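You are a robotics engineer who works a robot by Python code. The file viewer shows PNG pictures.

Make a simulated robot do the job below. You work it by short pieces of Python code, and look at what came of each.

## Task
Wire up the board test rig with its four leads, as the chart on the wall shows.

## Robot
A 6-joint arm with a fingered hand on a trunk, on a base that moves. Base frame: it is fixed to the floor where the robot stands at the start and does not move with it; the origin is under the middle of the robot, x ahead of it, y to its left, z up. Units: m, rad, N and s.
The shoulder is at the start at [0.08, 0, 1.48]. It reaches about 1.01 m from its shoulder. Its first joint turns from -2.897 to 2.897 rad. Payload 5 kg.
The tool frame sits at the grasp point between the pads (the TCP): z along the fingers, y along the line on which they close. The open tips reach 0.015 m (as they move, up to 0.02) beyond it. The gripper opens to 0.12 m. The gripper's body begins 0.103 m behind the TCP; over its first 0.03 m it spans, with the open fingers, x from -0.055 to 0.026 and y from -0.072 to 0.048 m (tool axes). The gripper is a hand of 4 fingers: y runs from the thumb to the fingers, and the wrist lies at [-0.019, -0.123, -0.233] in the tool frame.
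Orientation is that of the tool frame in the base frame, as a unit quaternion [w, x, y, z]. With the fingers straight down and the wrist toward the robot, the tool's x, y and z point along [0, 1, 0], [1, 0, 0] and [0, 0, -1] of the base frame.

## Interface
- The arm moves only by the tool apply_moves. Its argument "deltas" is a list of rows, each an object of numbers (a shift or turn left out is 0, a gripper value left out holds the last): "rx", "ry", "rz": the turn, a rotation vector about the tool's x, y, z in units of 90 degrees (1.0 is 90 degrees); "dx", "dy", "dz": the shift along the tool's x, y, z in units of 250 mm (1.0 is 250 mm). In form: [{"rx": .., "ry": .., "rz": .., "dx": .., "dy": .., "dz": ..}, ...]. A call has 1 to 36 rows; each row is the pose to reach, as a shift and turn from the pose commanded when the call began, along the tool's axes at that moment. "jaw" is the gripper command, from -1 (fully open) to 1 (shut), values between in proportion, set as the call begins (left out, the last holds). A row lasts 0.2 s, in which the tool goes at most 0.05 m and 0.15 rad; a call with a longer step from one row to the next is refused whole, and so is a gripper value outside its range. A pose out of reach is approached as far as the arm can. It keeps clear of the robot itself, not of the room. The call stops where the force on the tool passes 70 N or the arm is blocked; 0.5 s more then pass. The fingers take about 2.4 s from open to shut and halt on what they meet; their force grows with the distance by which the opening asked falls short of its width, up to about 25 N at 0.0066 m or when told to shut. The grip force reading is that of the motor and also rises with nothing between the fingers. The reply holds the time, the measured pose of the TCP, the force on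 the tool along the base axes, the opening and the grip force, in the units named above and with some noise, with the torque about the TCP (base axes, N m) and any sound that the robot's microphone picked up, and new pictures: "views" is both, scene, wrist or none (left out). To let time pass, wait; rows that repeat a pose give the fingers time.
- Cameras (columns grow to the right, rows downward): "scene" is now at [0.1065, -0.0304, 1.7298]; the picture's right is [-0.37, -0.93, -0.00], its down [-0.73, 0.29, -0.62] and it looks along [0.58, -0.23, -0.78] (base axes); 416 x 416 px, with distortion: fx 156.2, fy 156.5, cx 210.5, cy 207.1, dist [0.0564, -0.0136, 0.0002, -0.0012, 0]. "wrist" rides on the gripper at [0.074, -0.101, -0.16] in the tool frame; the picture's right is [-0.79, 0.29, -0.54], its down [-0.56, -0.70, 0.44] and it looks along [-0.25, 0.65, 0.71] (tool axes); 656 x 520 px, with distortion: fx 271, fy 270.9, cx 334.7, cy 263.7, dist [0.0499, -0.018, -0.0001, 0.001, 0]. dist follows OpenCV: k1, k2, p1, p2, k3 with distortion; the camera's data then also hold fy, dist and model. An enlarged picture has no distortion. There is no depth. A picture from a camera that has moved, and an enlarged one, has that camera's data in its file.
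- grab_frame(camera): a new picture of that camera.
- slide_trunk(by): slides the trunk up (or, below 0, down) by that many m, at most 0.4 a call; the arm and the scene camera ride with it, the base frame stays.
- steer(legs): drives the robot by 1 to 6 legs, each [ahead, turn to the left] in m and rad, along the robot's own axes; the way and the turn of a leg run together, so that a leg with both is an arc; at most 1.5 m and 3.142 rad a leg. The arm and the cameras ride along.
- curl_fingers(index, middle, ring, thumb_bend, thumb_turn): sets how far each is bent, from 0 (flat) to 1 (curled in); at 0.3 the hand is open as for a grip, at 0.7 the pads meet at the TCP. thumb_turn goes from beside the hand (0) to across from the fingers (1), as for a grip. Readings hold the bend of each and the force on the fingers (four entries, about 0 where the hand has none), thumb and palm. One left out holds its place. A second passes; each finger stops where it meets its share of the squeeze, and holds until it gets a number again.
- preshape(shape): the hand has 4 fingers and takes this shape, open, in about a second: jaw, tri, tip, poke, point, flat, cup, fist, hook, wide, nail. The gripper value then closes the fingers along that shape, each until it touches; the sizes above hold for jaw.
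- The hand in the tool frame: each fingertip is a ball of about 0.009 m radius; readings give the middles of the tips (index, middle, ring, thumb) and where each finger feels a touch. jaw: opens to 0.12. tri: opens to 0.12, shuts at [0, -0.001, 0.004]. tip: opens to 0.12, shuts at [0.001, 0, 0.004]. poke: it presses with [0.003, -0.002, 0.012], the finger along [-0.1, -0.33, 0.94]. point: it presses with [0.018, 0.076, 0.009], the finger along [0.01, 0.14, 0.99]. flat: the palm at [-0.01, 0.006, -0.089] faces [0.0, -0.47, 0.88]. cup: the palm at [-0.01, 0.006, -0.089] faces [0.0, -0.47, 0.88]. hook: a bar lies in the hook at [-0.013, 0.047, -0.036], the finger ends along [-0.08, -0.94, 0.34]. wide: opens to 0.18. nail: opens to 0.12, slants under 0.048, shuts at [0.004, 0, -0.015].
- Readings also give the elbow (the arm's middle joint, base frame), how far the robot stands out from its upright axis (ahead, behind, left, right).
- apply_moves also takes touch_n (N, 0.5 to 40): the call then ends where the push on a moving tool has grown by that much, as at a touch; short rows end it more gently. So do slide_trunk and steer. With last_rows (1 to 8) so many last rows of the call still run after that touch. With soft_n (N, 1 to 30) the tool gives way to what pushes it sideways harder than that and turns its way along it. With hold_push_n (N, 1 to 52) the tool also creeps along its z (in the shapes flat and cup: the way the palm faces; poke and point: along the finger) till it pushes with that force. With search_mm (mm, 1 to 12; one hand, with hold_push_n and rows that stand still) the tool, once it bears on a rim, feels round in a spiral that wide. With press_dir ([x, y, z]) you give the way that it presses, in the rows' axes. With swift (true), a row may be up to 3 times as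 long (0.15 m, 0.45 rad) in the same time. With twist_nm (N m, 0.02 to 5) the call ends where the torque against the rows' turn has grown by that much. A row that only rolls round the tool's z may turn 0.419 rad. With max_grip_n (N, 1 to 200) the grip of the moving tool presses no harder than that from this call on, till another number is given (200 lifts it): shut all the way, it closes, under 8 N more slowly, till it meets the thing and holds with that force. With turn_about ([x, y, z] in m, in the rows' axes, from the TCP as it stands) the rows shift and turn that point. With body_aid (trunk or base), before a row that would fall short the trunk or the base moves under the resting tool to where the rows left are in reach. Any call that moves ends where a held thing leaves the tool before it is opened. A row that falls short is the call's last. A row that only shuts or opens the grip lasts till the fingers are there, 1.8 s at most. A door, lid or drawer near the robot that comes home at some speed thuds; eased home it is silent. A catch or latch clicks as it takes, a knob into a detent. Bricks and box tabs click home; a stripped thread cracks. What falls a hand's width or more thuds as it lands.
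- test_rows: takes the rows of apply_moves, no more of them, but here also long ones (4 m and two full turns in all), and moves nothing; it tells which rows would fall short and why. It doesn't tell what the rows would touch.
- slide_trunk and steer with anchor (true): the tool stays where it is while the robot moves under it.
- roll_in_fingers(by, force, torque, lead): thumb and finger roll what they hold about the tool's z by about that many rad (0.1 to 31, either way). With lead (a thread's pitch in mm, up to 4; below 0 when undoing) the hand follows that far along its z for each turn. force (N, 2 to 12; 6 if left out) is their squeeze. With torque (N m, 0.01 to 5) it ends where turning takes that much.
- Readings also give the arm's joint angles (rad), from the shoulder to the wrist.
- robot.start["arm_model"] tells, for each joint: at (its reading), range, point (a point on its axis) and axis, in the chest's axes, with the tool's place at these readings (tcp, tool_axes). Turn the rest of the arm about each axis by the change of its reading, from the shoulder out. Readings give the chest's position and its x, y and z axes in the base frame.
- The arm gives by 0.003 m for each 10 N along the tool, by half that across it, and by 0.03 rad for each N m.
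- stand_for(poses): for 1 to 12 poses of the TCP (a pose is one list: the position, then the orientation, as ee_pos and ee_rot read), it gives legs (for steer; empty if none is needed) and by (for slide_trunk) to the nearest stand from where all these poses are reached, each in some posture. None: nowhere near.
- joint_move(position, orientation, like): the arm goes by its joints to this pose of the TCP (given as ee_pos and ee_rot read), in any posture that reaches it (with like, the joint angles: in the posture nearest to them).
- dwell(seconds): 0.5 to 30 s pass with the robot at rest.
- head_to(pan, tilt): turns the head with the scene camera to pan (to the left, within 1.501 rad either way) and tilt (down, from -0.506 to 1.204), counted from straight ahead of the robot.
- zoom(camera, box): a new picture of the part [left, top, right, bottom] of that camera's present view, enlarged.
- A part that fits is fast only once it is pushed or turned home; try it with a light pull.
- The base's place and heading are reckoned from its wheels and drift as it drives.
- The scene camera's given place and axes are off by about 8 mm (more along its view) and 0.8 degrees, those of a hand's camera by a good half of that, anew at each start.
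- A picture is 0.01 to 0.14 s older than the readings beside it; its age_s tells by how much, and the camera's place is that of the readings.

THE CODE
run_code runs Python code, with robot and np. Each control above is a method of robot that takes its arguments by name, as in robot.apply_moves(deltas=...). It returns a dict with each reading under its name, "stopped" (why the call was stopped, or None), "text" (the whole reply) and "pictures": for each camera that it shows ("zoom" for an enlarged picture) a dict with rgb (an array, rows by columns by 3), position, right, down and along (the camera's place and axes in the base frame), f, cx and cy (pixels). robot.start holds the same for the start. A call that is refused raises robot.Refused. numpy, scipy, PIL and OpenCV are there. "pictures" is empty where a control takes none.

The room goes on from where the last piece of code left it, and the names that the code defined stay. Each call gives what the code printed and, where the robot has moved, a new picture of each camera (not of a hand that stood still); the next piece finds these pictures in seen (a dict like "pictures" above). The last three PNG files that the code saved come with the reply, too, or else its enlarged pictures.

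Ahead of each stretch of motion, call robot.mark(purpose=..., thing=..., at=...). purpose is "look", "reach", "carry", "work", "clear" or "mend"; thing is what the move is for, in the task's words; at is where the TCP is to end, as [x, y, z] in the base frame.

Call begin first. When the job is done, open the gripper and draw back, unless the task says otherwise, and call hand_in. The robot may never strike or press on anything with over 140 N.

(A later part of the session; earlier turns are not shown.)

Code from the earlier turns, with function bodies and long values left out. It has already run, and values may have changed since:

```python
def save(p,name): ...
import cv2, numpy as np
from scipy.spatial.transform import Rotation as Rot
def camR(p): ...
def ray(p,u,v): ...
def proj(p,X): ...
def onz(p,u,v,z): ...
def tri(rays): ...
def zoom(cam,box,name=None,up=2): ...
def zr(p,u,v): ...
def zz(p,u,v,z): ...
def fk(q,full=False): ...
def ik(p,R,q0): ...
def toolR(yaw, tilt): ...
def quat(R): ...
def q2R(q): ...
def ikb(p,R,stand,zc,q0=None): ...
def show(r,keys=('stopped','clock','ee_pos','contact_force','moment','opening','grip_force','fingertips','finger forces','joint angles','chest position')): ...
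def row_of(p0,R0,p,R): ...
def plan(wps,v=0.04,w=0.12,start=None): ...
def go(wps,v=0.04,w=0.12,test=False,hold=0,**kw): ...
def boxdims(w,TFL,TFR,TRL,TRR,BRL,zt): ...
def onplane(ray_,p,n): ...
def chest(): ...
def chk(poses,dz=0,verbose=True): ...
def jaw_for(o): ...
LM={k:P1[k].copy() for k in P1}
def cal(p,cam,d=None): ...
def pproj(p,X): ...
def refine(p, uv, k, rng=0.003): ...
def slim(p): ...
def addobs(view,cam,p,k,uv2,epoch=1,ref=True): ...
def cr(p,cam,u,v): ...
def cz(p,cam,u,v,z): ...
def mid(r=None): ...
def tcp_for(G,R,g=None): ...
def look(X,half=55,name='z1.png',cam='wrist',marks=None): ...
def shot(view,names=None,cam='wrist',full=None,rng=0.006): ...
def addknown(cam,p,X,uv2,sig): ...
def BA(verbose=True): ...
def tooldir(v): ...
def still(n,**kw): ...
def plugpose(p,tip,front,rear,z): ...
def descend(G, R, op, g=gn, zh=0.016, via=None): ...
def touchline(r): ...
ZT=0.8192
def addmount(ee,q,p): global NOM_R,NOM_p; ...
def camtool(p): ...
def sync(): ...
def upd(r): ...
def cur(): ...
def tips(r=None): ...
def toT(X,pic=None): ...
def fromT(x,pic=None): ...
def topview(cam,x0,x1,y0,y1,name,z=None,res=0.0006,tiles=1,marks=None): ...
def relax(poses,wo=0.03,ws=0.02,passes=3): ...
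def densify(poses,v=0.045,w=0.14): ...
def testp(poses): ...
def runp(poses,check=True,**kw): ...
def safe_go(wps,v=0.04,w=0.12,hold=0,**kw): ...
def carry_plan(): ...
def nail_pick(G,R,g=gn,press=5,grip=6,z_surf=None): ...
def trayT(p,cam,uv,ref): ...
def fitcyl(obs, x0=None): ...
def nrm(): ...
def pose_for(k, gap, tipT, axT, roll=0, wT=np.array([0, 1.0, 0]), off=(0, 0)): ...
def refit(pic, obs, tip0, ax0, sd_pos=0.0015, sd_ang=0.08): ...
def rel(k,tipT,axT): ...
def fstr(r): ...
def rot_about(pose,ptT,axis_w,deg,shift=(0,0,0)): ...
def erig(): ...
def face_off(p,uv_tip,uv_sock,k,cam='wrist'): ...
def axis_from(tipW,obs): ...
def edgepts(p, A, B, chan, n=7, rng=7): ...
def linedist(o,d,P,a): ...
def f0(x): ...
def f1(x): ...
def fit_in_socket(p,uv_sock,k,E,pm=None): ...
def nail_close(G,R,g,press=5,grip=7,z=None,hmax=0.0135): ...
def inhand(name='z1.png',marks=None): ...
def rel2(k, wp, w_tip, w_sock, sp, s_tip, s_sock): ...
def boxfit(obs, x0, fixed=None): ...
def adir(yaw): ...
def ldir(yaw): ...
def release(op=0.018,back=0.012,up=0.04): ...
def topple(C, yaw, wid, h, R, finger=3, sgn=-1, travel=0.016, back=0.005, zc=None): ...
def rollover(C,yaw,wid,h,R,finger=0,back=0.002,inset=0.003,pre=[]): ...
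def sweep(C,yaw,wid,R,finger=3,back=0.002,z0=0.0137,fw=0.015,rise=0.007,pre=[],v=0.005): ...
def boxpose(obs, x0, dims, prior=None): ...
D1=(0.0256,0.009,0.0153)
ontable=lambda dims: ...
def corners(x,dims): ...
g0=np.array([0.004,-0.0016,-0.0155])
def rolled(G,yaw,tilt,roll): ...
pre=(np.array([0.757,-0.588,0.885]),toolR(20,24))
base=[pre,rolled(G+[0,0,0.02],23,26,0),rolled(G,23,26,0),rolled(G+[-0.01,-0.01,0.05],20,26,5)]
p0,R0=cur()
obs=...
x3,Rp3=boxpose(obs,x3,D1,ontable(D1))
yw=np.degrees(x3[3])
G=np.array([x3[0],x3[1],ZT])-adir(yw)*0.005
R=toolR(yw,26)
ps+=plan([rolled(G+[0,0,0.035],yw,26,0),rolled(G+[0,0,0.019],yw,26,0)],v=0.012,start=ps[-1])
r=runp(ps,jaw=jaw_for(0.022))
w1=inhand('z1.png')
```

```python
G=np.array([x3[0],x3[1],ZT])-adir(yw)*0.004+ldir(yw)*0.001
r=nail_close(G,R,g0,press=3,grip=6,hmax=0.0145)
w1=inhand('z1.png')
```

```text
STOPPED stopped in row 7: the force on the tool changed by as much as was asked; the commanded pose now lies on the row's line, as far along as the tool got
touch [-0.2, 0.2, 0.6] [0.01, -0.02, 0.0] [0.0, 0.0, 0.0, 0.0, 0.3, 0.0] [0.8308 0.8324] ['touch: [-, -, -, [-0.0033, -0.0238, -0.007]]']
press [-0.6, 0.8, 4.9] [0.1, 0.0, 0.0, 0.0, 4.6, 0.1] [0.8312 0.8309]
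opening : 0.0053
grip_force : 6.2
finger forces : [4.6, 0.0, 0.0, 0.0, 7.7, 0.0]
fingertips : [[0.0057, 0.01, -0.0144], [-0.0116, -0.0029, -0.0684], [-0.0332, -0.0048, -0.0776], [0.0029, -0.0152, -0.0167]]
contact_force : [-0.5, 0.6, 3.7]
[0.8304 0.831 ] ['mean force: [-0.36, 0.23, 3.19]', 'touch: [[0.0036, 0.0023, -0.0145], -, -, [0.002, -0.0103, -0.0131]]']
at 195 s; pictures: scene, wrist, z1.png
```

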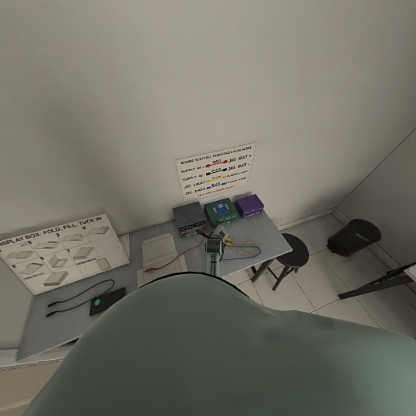

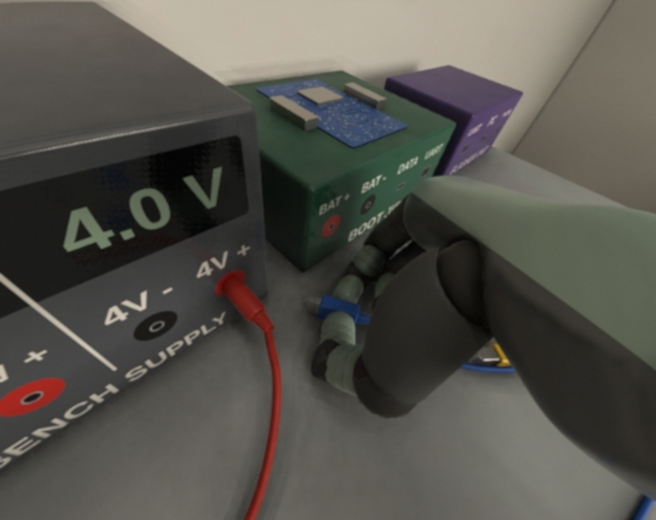

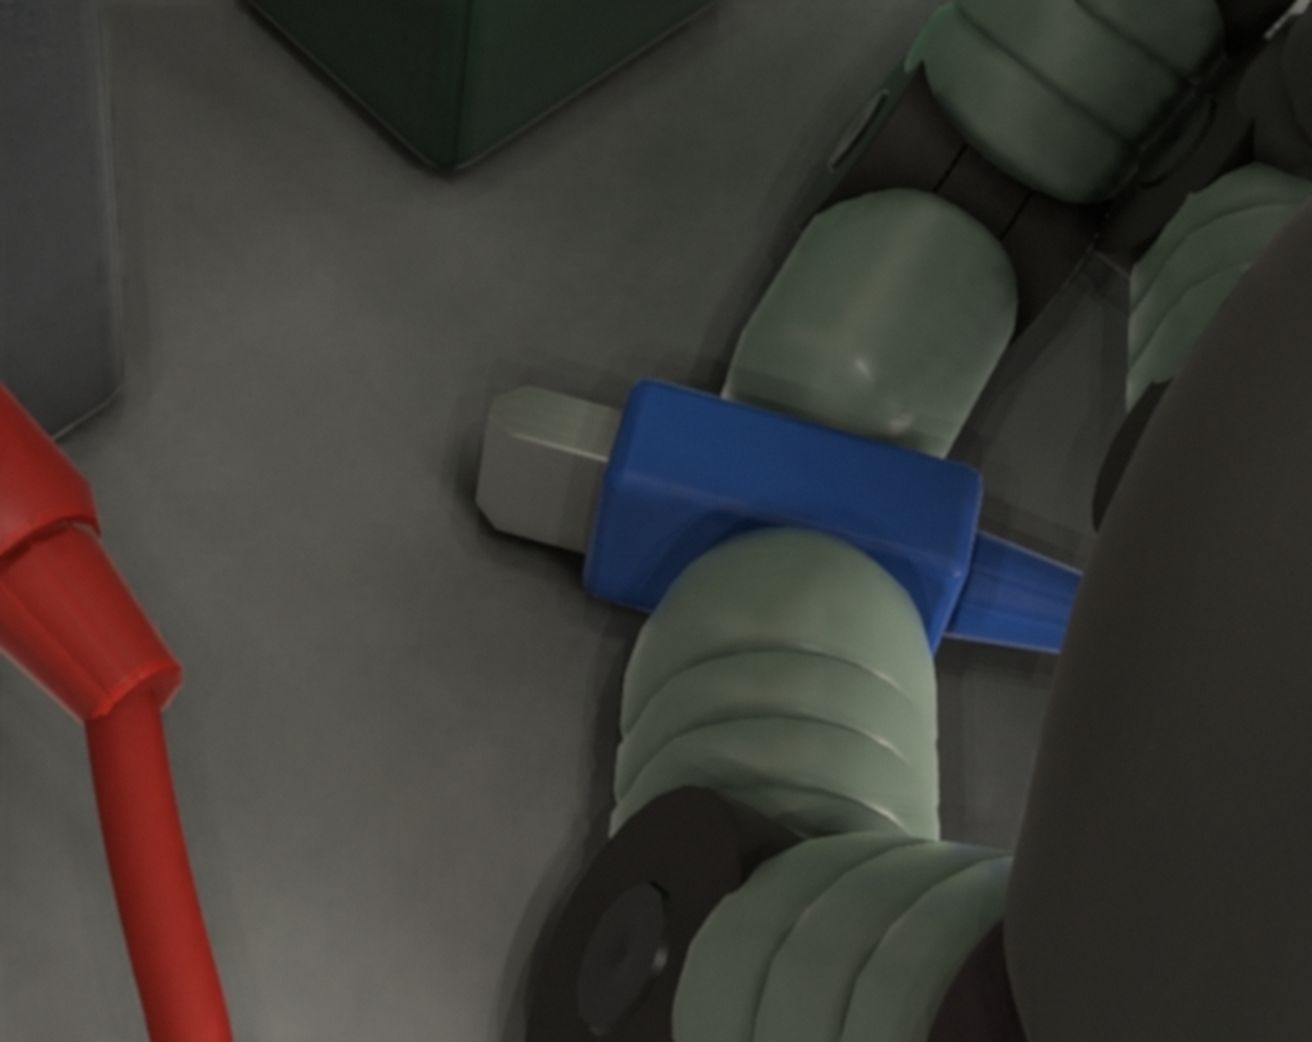

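```python
p0,R0=cur();Gp=fromT(g0)
wps=[rolled(Gp+[-0.004,-0.002,0.03],yw,26,0),rolled([0.770,-0.625,ZT+0.095],14,26,14),rolled([0.750,-0.70,ZT+0.115],-3,26,50),rolled([0.745,-0.76,ZT+0.08],-20,26,90)]
robot.mark(purpose='carry',thing='blue lead, wide plug (to lay it flat)',at=[float(x) for x in wps[-1][0]])
r=safe_go(wps,v=0.03,w=0.11);show(r,('stopped','opening','finger forces','contact_force','joint angles'));print(touchline(r))
w1=inhand('z1.png')
sB=topview('scene',0.50,0.86,-0.95,-0.45,'z2.png',res=0.0004,tiles=2)
```

```text
stopped : None
opening : 0.0035
finger forces : [3.3, 0.1, 0.0, 0.1, 3.0, 0.0]
contact_force : [-0.4, 0.5, -0.7]
joint angles : [1.126, 0.564, 0.0, 0.817, 0.864, -1.731, 1.203]
['touch: [[0.0039, 0.003, -0.0142], -, -, [0.0042, -0.0078, -0.0162]]']
at 199 s; pictures: scene, wrist, z1.png, z2.png
```

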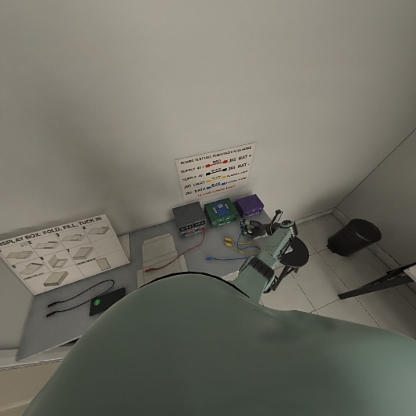

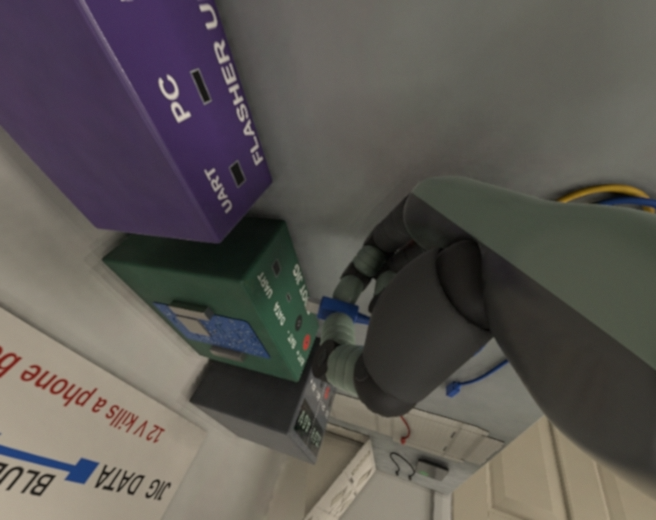

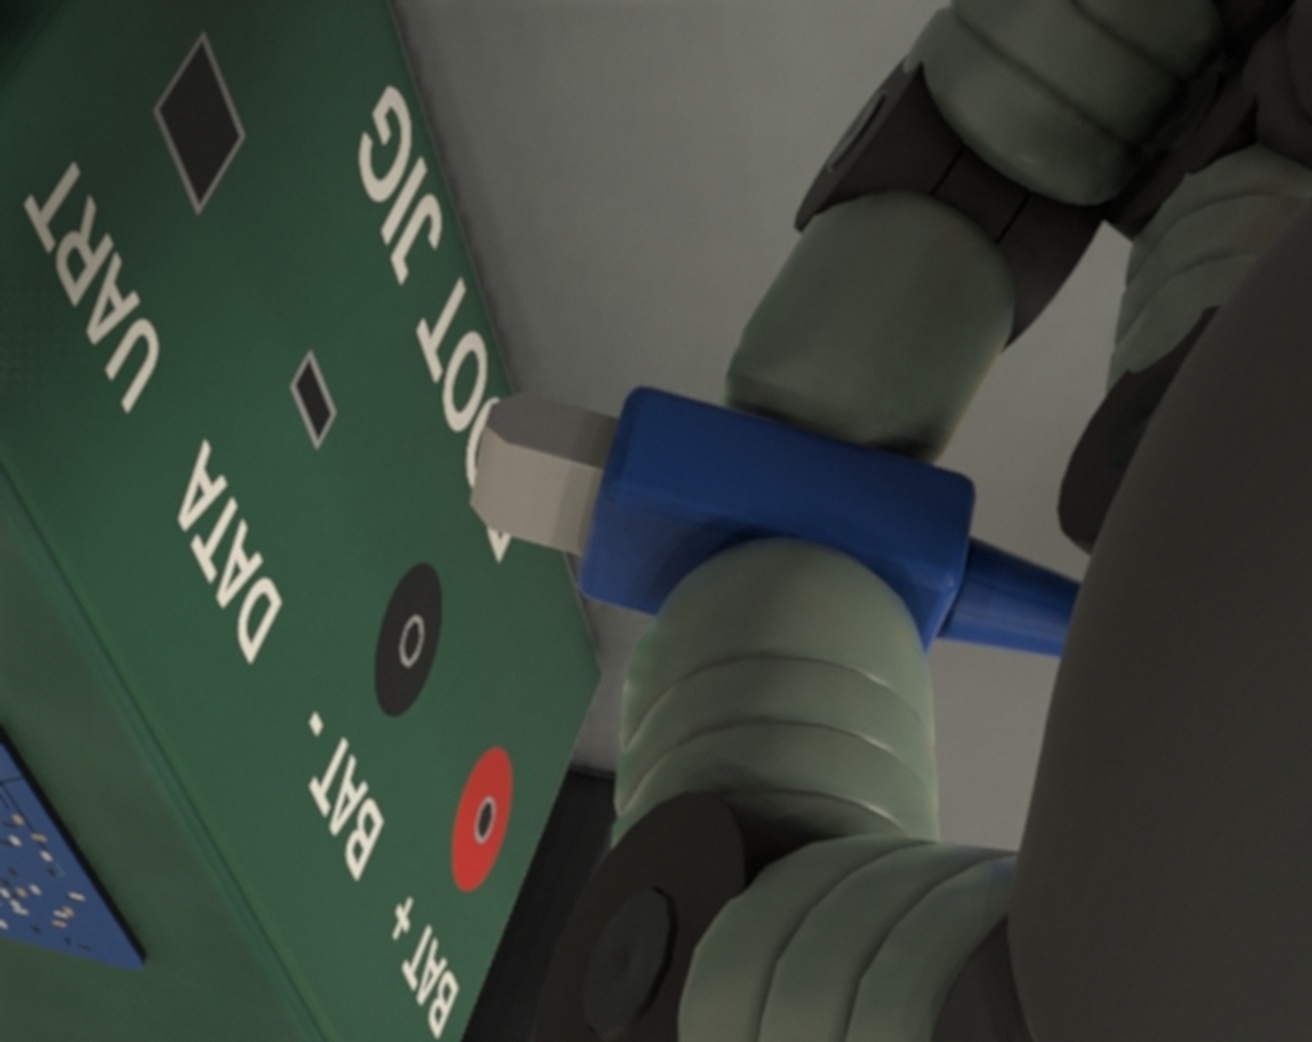

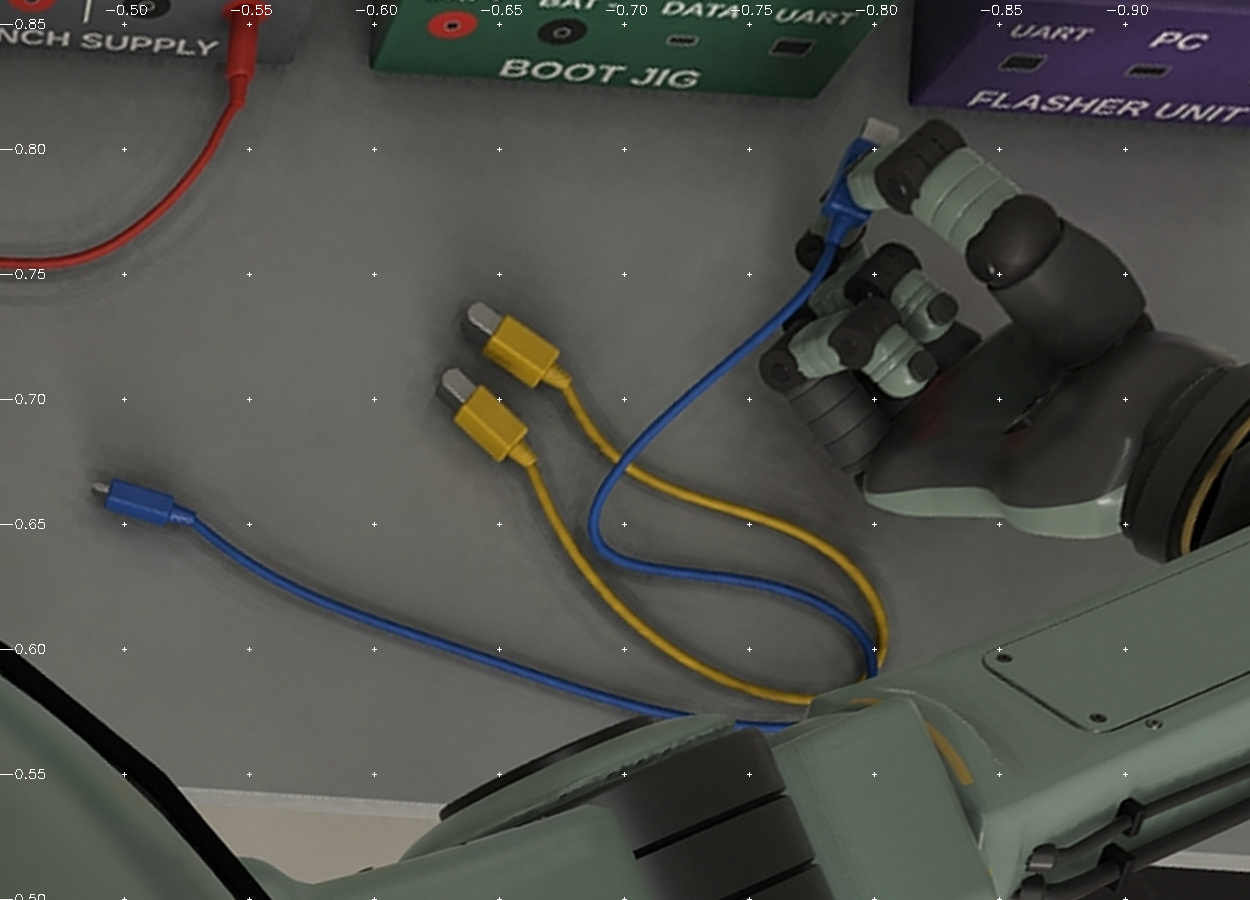

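```python
w2=look(np.array([0.657,-0.505,ZT+0.006]),half=25,name='z1.png')
s3=look(np.array([0.657,-0.515,ZT+0.006]),half=12,name='z2.png',cam='scene')
s4=look(fromT(g0)+[-0.02,-0.02,-0.02],half=16,name='z3.png',cam='scene')
print(fromT(g0)-[0,0,ZT],tips()-[0,0,ZT])
```

```text
[ 0.7439 -0.7581  0.0773] [[ 0.7454 -0.7586  0.0654]
 [ 0.6993 -0.7809  0.0793]
 [ 0.6775 -0.7702  0.0824]
 [ 0.7428 -0.7582  0.0902]]
at 199 s; pictures: z1.png, z2.png, z3.png
```

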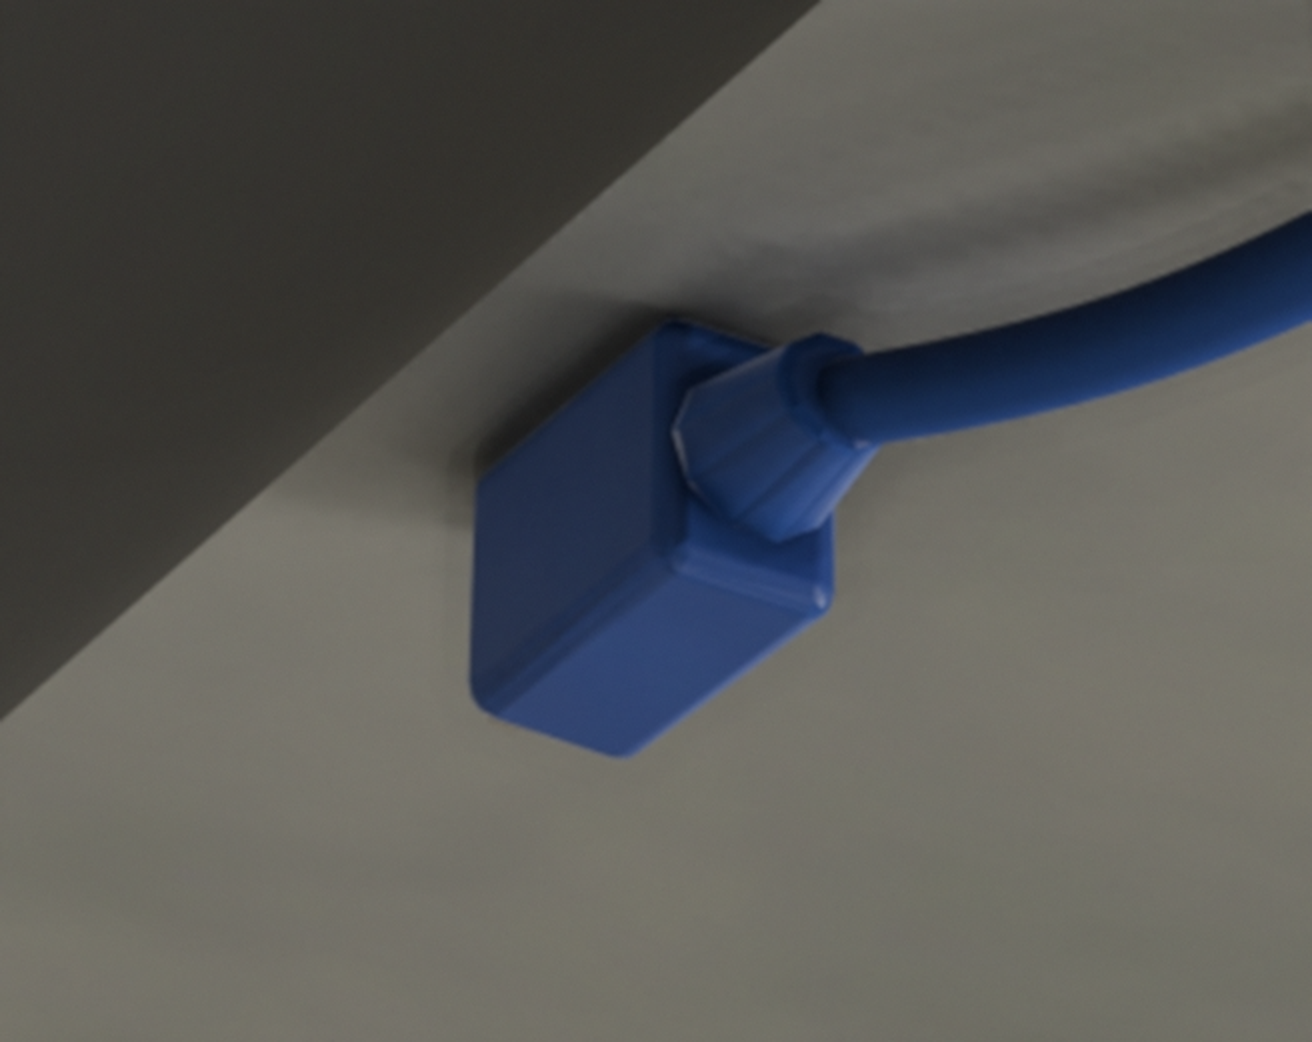

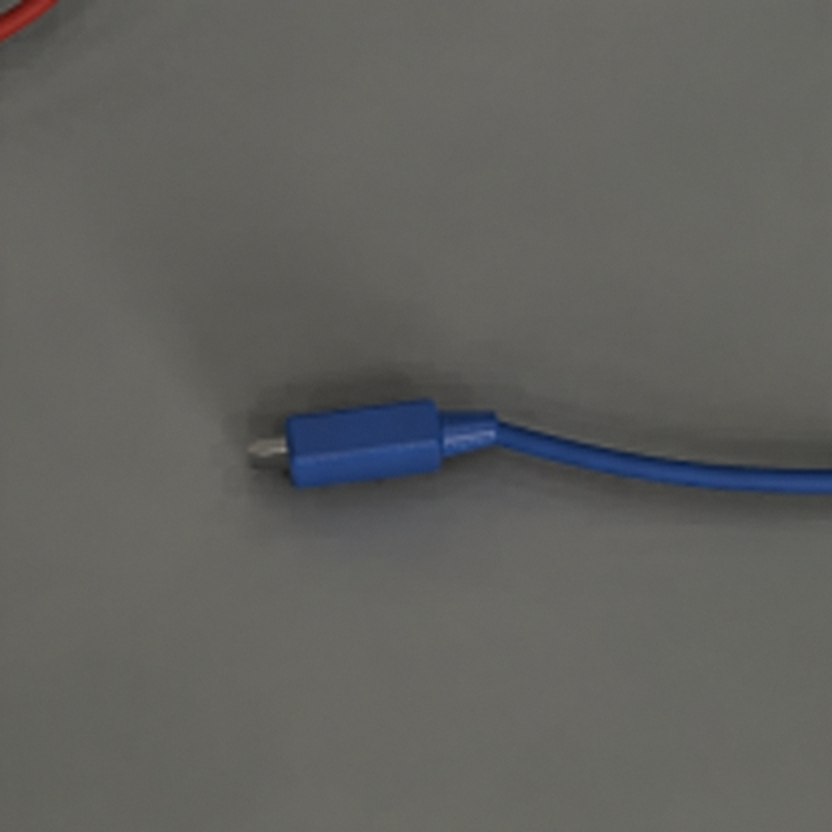

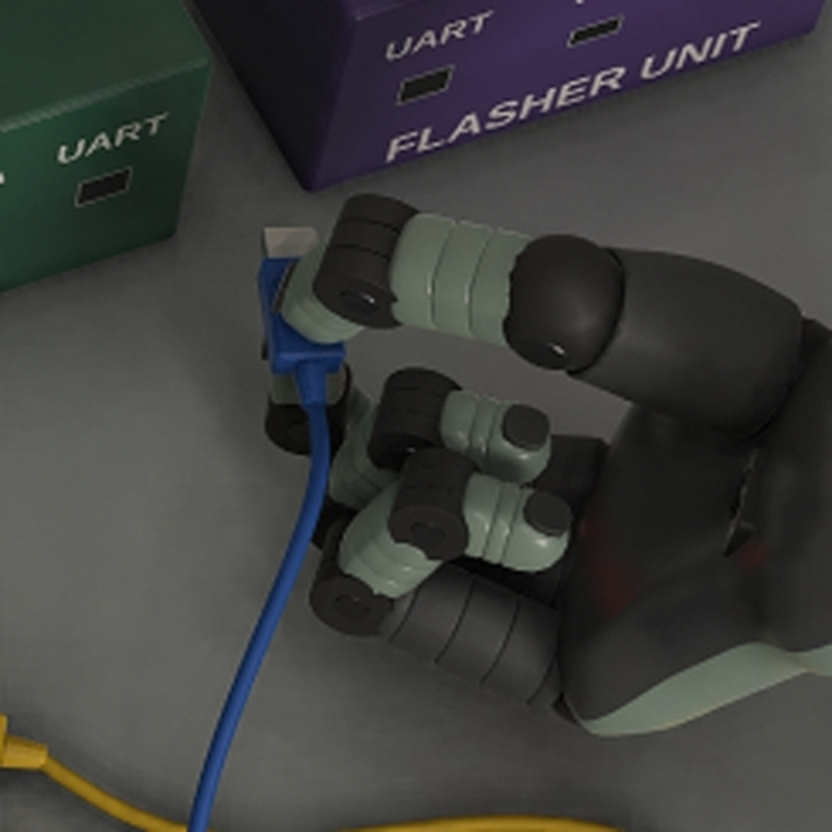

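```python
SPH={'iTip':((0.005,0.011,-0.0145),0.009),'iDIP':((0.005,0.030,-0.021),0.0115),'iPIP':((0.007,0.047,-0.040),0.012),'iMCP':((0.012,0.036,-0.085),0.015),
'mPIP':((-0.013,0.030,-0.040),0.012),'rPIP':((-0.037,0.024,-0.045),0.012),'mDIP':((-0.012,0.003,-0.043),0.011),'rDIP':((-0.035,0.0,-0.052),0.011),'rMCP':((-0.045,0.035,-0.09),0.015),
'tTip':((0.003,-0.014,-0.0165),0.009),'tIP':((0.0,-0.038,-0.021),0.012),'tMCP':((0.0,-0.056,-0.052),0.015),'tBase':((0.0,-0.05,-0.10),0.022),
'cam':((0.074,-0.101,-0.16),0.025),'cuff':((-0.015,-0.07,-0.165),0.042),'wrist':((-0.019,-0.123,-0.233),0.055)}
def clear(pose,verbose=True):
    p,R=pose;n=nrm();e=erig();out={}
    for k,(c,rr) in SPH.items():
        X=p+R@np.array(c);dt=X[2]-ZT-rr;db=9
        for key,lo,hi,top in (('4+',-0.14,0.025,0.94),('B+',-0.025,0.158,0.89),('FU',-0.025,0.125,0.89)):
            d_=X-LM[key];a=-(d_@n);s=d_@e
            db=min(db,np.linalg.norm([max(a,0),max(lo-s,s-hi,0),max(X[2]-top,0)])-rr)
        out[k]=(dt,db)
    kt=min(out,key=lambda k:out[k][0]);kb=min(out,key=lambda k:out[k][1])
    if verbose: print('table %s %.0f  box %s %.0f'%(kt,out[kt][0]*1e3,kb,out[kb][1]*1e3),end=' ')
    return out[kt][0],out[kb][1]
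def posed(G,yaw,tilt,roll,pitch,g=g0):
    R=Rot.from_rotvec(ldir(yaw)*np.radians(pitch)).as_matrix()@rolled(G,yaw,tilt,roll)[1];return tcp_for(G,R,g),R
# in-hand plug from the on-table picture geometry
for Gx,Gy in ((0.745,-0.76),(0.745,-0.73),(0.74,-0.79)):
  for ya in (-30,-45,-60):
    for pt in (45,60):
      P_=posed([Gx,Gy,ZT+0.03],ya,26,90,pt);ps=plan([posed([Gx,Gy,ZT+0.06],(ya-20)/2,26,90,pt*0.6),P_],v=0.03)
      print(Gx,Gy,ya,pt,end=' ');clear(P_);chk(ps)
```

```text
0.745 -0.76 -30 45 table iPIP -11  box tIP 45 n 9 worst 0.0139 min [ 1.02  0.56  0.21  0.56 -1.81  1.25] max [ 1.12  0.89  0.82  0.84 -1.68  1.73] end [ 1.02  0.89  0.21  0.56 -1.69  1.73]
0.745 -0.76 -30 60 table iPIP 1  box tIP 39 n 11 worst 0.0404 min [ 0.99  0.57  0.21  0.51 -1.83  1.25] max [ 1.12  0.92  0.82  0.84 -1.73  1.95] end [ 0.99  0.91  0.21  0.51 -1.81  1.95]
0.745 -0.76 -45 45 table iPIP -11  box tIP 49 n 9 worst 0.0 min [ 1.05  0.55  0.64  0.7  -1.81  1.27] max [ 1.12  0.66  0.87  0.85 -1.74  2.03] end [ 1.05  0.66  0.64  0.7  -1.76  2.03]
0.745 -0.76 -45 60 table iPIP 1  box tIP 44 n 11 worst 0.0153 min [ 1.03  0.56  0.21  0.64 -1.85  1.27] max [ 1.12  0.89  0.85  0.84 -1.72  2.09] end [ 1.03  0.88  0.21  0.64 -1.73  2.09]
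0.745 -0.76 -60 45 table iPIP -11  box tIP 54 n 11 worst 0.0 min [ 1.07  0.46  0.85  0.76 -1.77  1.27] max [ 1.12  0.55  1.    0.86 -1.71  2.31] end [ 1.07  0.46  0.98  0.79 -1.71  2.31]
0.745 -0.76 -60 60 table iPIP 1  box tIP 51 n 12 worst 0.0 min [ 1.06  0.54  0.63  0.72 -1.83  1.27] max [ 1.12  0.65  0.91  0.85 -1.74  2.38] end [ 1.06  0.65  0.63  0.79 -1.77  2.38]
0.745 -0.73 -30 45 table iPIP -11  box tIP 47 n 9 worst 0.0 min [ 1.    0.53  0.38  0.58 -1.88  1.27] max [ 1.11  0.79  0.93  0.84 -1.75  1.79] end [ 1.    0.79  0.38  0.58 -1.78  1.79]
0.745 -0.73 -30 60 table iPIP 1  box tIP 41 n 11 worst 0.0243 min [ 0.96  0.55  0.21  0.52 -1.91  1.26] max [ 1.11  0.89  0.9   0.84 -1.75  1.95] end [ 0.96  0.89  0.21  0.52 -1.82  1.95]
0.745 -0.73 -45 45 table iPIP -11  box tIP 51 n 9 worst 0.0 min [ 1.03  0.48  0.86  0.72 -1.85  1.28] max [ 1.11  0.54  1.02  0.85 -1.75  2.11] end [ 1.03  0.54  0.86  0.72 -1.82  2.11]
0.745 -0.73 -45 60 table iPIP 1  box tIP 45 n 11 worst 0.0 min [ 1.01  0.52  0.32  0.67 -1.91  1.28] max [ 1.11  0.81  0.96  0.85 -1.75  2.14] end [ 1.01  0.81  0.32  0.67 -1.78  2.13]
0.745 -0.73 -60 45 table iPIP -11  box tIP 55 n 11 worst 0.0 min [ 1.04  0.38  0.88  0.77 -1.8   1.28] max [ 1.12  0.53  1.14  0.86 -1.73  2.36] end [ 1.04  0.38  1.12  0.8  -1.73  2.36]
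0.745 -0.73 -60 60 table iPIP 1  box tIP 52 n 12 worst 0.0 min [ 1.04  0.47  0.85  0.74 -1.87  1.28] max [ 1.12  0.54  1.04  0.85 -1.75  2.47] end [ 1.04  0.53  0.85  0.82 -1.82  2.47]
0.74 -0.79 -30 45 table iPIP -11  box tIP 48 n 9 worst 0.029 min [ 1.05  0.58  0.21  0.54 -1.75  1.24] max [ 1.12  0.91  0.79  0.84 -1.64  1.73] end [ 1.05  0.9   0.21  0.54 -1.69  1.73]
0.74 -0.79 -30 60 table iPIP 1  box tIP 41 n 11 worst 0.0552 min [ 1.02  0.58  0.21  0.49 -1.8   1.24] max [ 1.12  0.93  0.8   0.84 -1.67  1.93] end [ 1.02  0.92  0.21  0.49 -1.8   1.93]
0.74 -0.79 -45 45 table iPIP -11  box tIP 51 n 9 worst 0.002 min [ 1.08  0.57  0.21  0.67 -1.75  1.26] max [ 1.12  0.88  0.81  0.84 -1.61  1.87] end [ 1.08  0.87  0.21  0.67 -1.61  1.87]
0.74 -0.79 -45 60 table iPIP 1  box tIP 46 n 11 worst 0.0304 min [ 1.06  0.57  0.21  0.61 -1.77  1.25] max [ 1.12  0.91  0.81  0.84 -1.68  2.08] end [ 1.06  0.89  0.21  0.63 -1.73  2.08]
0.74 -0.79 -60 45 table iPIP -11  box tIP 56 n 11 worst 0.0 min [ 1.1   0.55  0.82  0.74 -1.75  1.26] max [ 1.12  0.59  0.84  0.85 -1.69  2.24] end [ 1.1   0.55  0.83  0.78 -1.69  2.24]
0.74 -0.79 -60 60 table iPIP 1  box tIP 52 n 12 worst 0.0025 min [ 1.09  0.57  0.21  0.7  -1.78  1.26] max [ 1.12  0.87  0.82  0.85 -1.63  2.21] end [ 1.09  0.86  0.21  0.76 -1.63  2.21]
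at 199 s; pictures: none, as the robot has not moved
```

```python
Gs=np.array([0.755,-0.745,ZT]);ya=-48;pt=55
wps=[posed(Gs+[-0.003,-0.006,0.062],-34,26,90,30),posed(Gs+[0,0,0.040],ya,26,90,pt)]
robot.mark(purpose='carry',thing='blue lead, wide plug (lay it flat on the table)',at=[float(x) for x in posed(Gs+[0,0,0.032],ya,26,90,pt)[0]])
for w_ in wps: clear(w_)
ps=plan(wps,v=0.02,w=0.11);chk(ps)
ps+=plan([posed(Gs+[0,0,0.034],ya,26,90,pt)],v=0.003,start=ps[-1])
r=runp(ps);show(r,('stopped','opening','finger forces','contact_force','joint angles'));print(touchline(r),fromT(g0)-[0,0,ZT])
w1=zoom('wrist',[270,215,450,360],'z1.png')
s4=look(fromT(g0)+[-0.02,0.0,-0.01],half=16,name='z3.png',cam='scene')
```

```text
table iPIP 12  box tIP 52 table iPIP 7  box tIP 37 n 12 worst 0.0 min [ 1.02  0.55  0.58  0.71 -1.84  1.26] max [ 1.12  0.7   0.89  0.85 -1.74  2.2 ] end [ 1.02  0.7   0.58  0.72 -1.82  2.2 ]
stopped : None
opening : 0.0035
finger forces : [3.2, 0.0, 0.0, 0.1, 3.1, 0.0]
contact_force : [0.0, 0.2, 0.3]
joint angles : [1.021, 0.733, 0.0, 0.503, 0.702, -1.784, 2.169]
['touch: [[0.0039, 0.0033, -0.0139], -, -, [0.0036, -0.0073, -0.0168]]'] [ 0.7543 -0.7455  0.0348]
at 203 s; pictures: scene, wrist, z1.png, z3.png
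```

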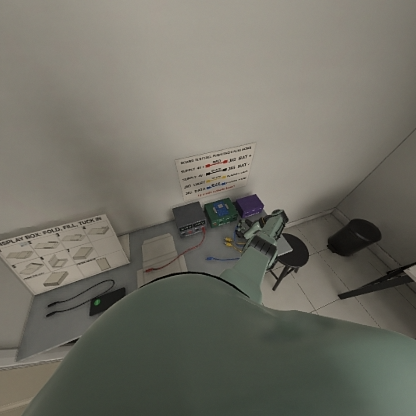

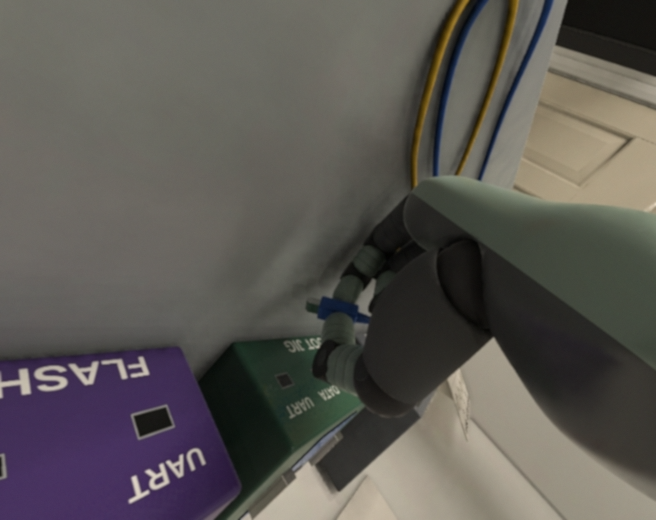

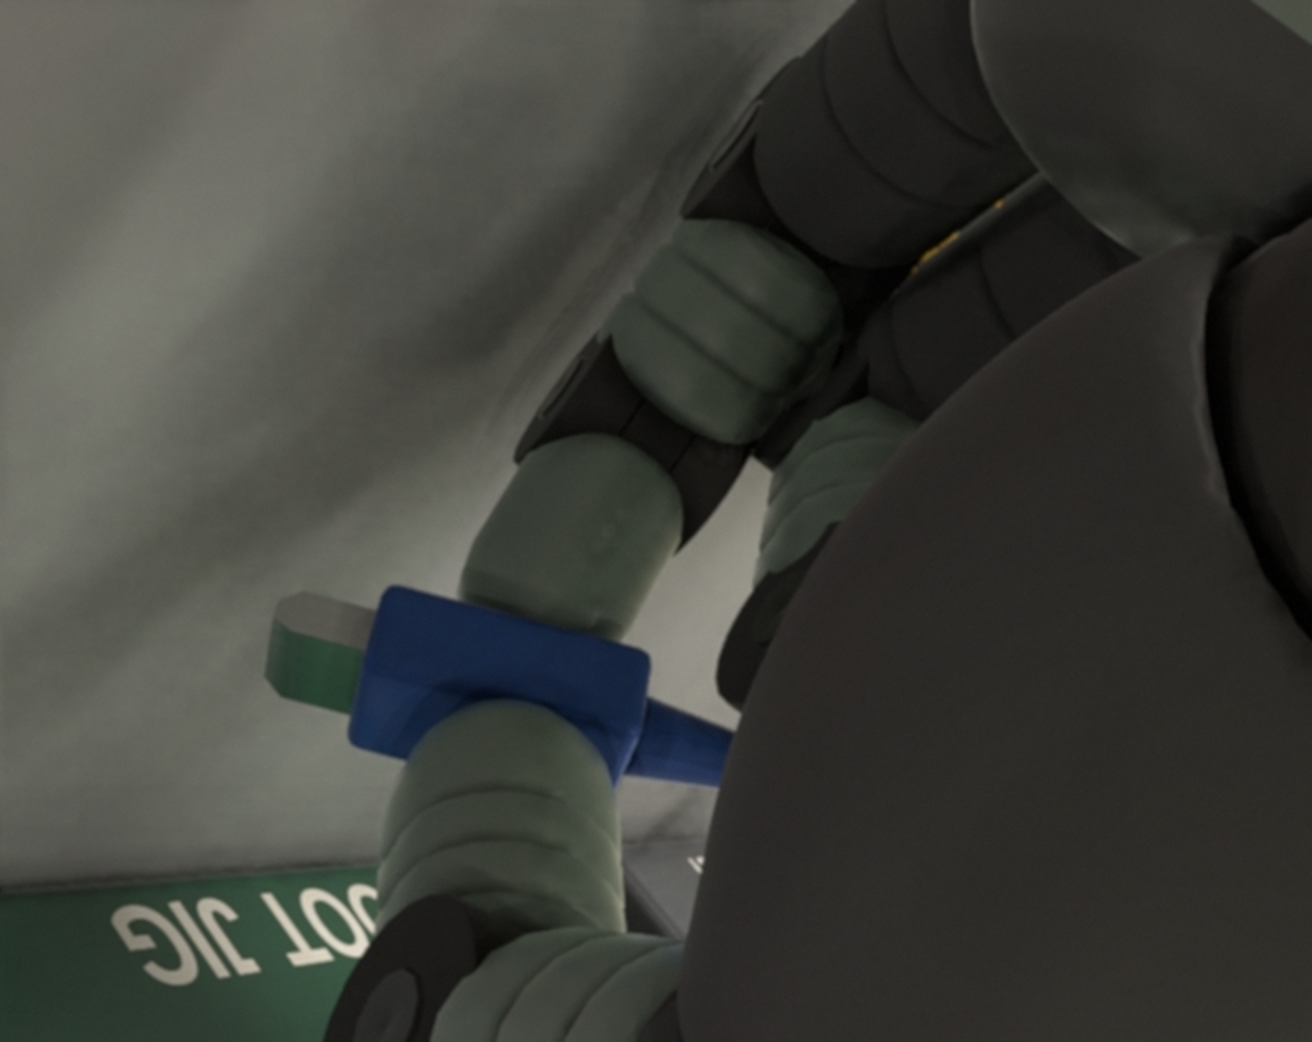

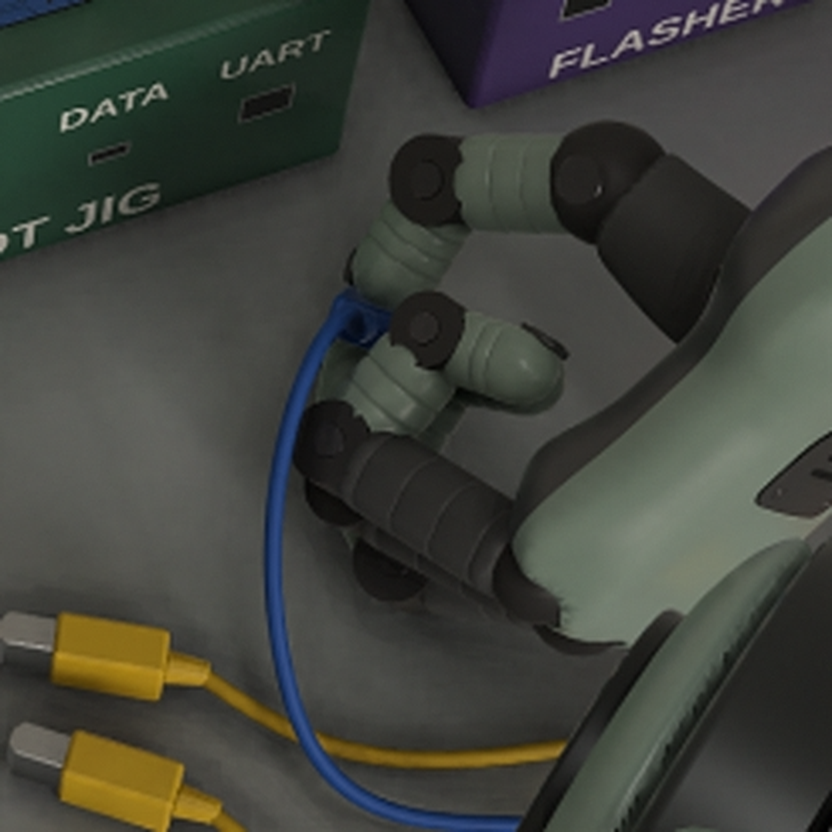

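```python
robot.mark(purpose='clear',thing='blue lead, wide plug (let it lie flat)',at=[float(x) for x in cur()[0]])
r=still(3,jaw=jaw_for(0.016),max_grip_n=200);show(r,('stopped','opening','finger forces','contact_force'));print(touchline(r))
w1=zoom('wrist',[240,215,420,360],'z1.png')
s4=look(fromT(g0)+[-0.02,0.0,-0.01],half=16,name='z3.png',cam='scene')
```

```text
stopped : None
opening : 0.0172
finger forces : [0.0, 0.1, 0.0, 0.0, 0.1, 0.0]
contact_force : [-0.5, 0.0, 0.4]
['mean force: [-0.06, -0.05, -0.11]']
at 204 s; pictures: scene, wrist, z1.png, z3.png
```

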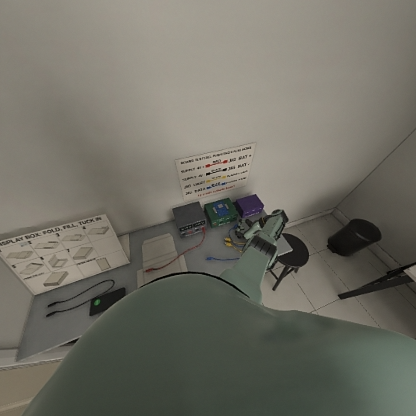

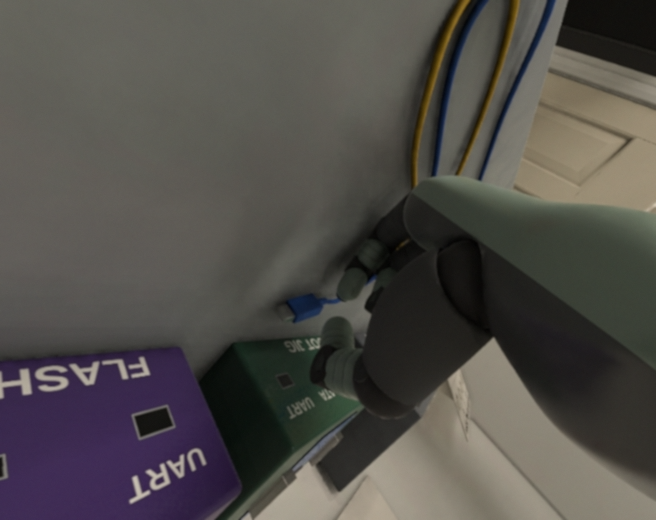

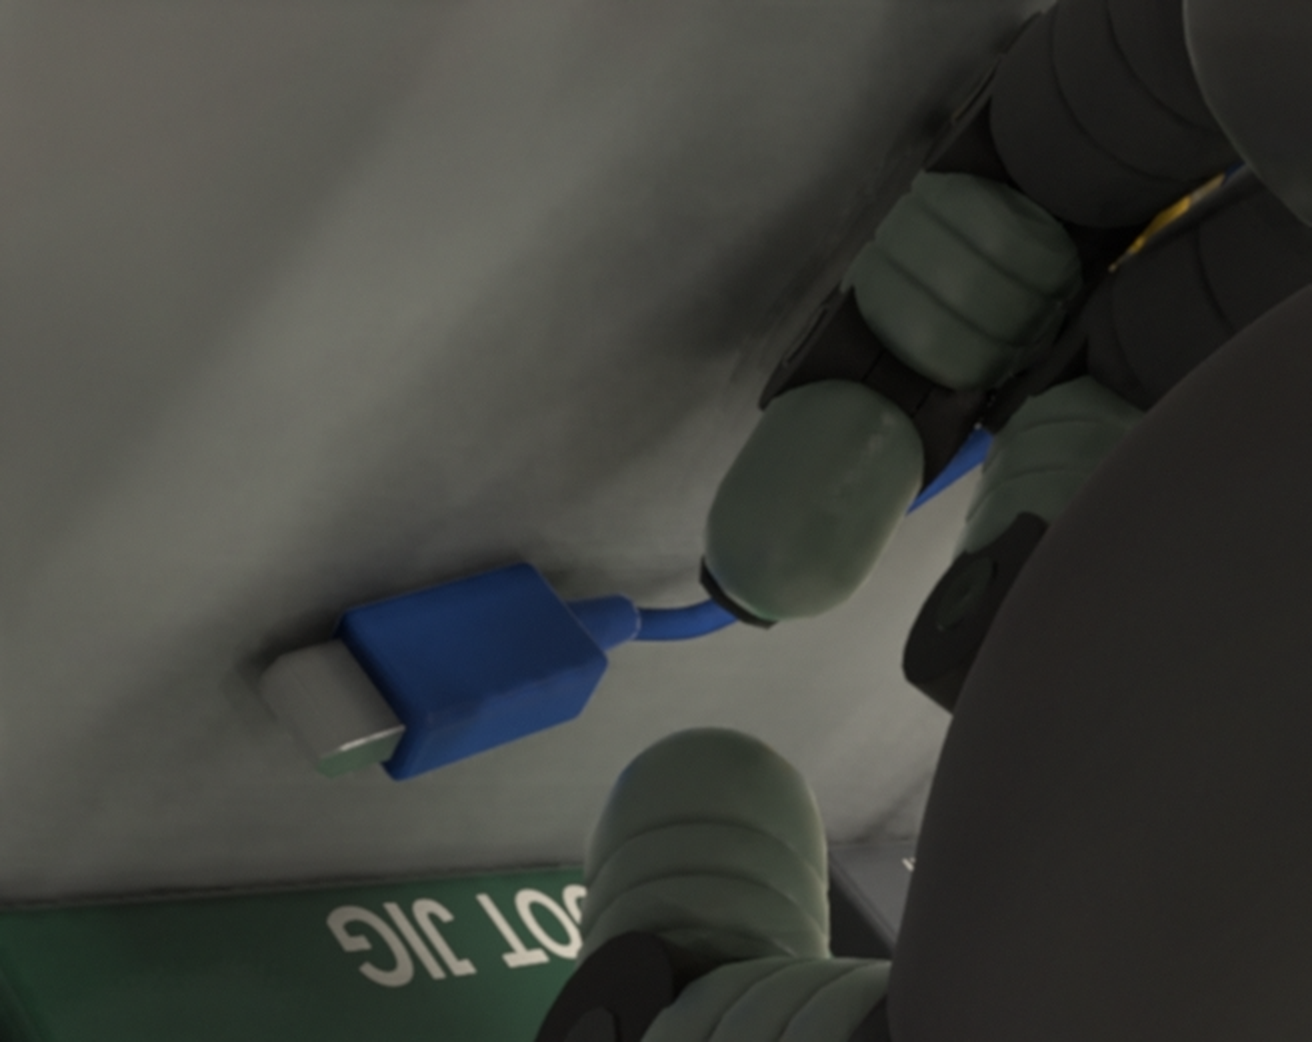

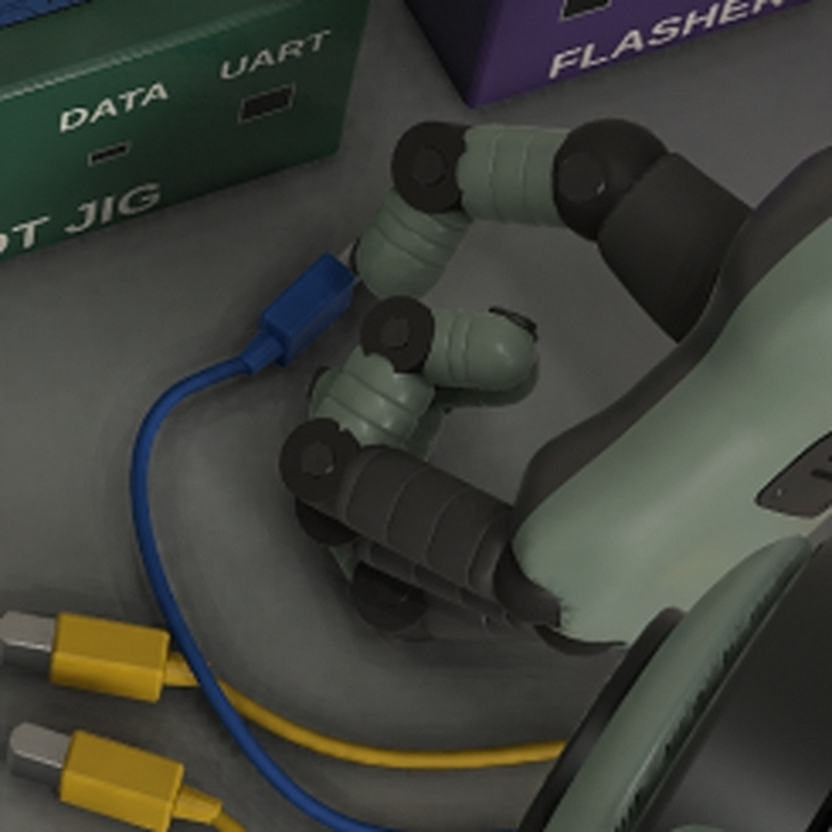

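```python
sB=topview('scene',0.52,0.86,-1.0,-0.25,'z2.png',res=0.0006,tiles=3)
obs=[(w1,'wrist',(335,620),(1,-1,-1)),(w1,'wrist',(529,558),(-1,-1,-1)),(w1,'wrist',(611,662),(-1,-1,1)),(w1,'wrist',(411,712),(1,-1,1)),(w1,'wrist',(579,720),(-1,1,1)),(w1,'wrist',(396,785),(1,1,1))]
x3,Rp3=boxpose(obs,[0.758,-0.725,ZT+0.008,np.radians(-65),0,0],D1,ontable(D1))
```

```text
centre [ 0.7797 -0.7406] z-ZT 8.3 yaw,pitch,roll [-68.   -1.8   4.8] rms 1.16
at 204 s; pictures: z2.png
```

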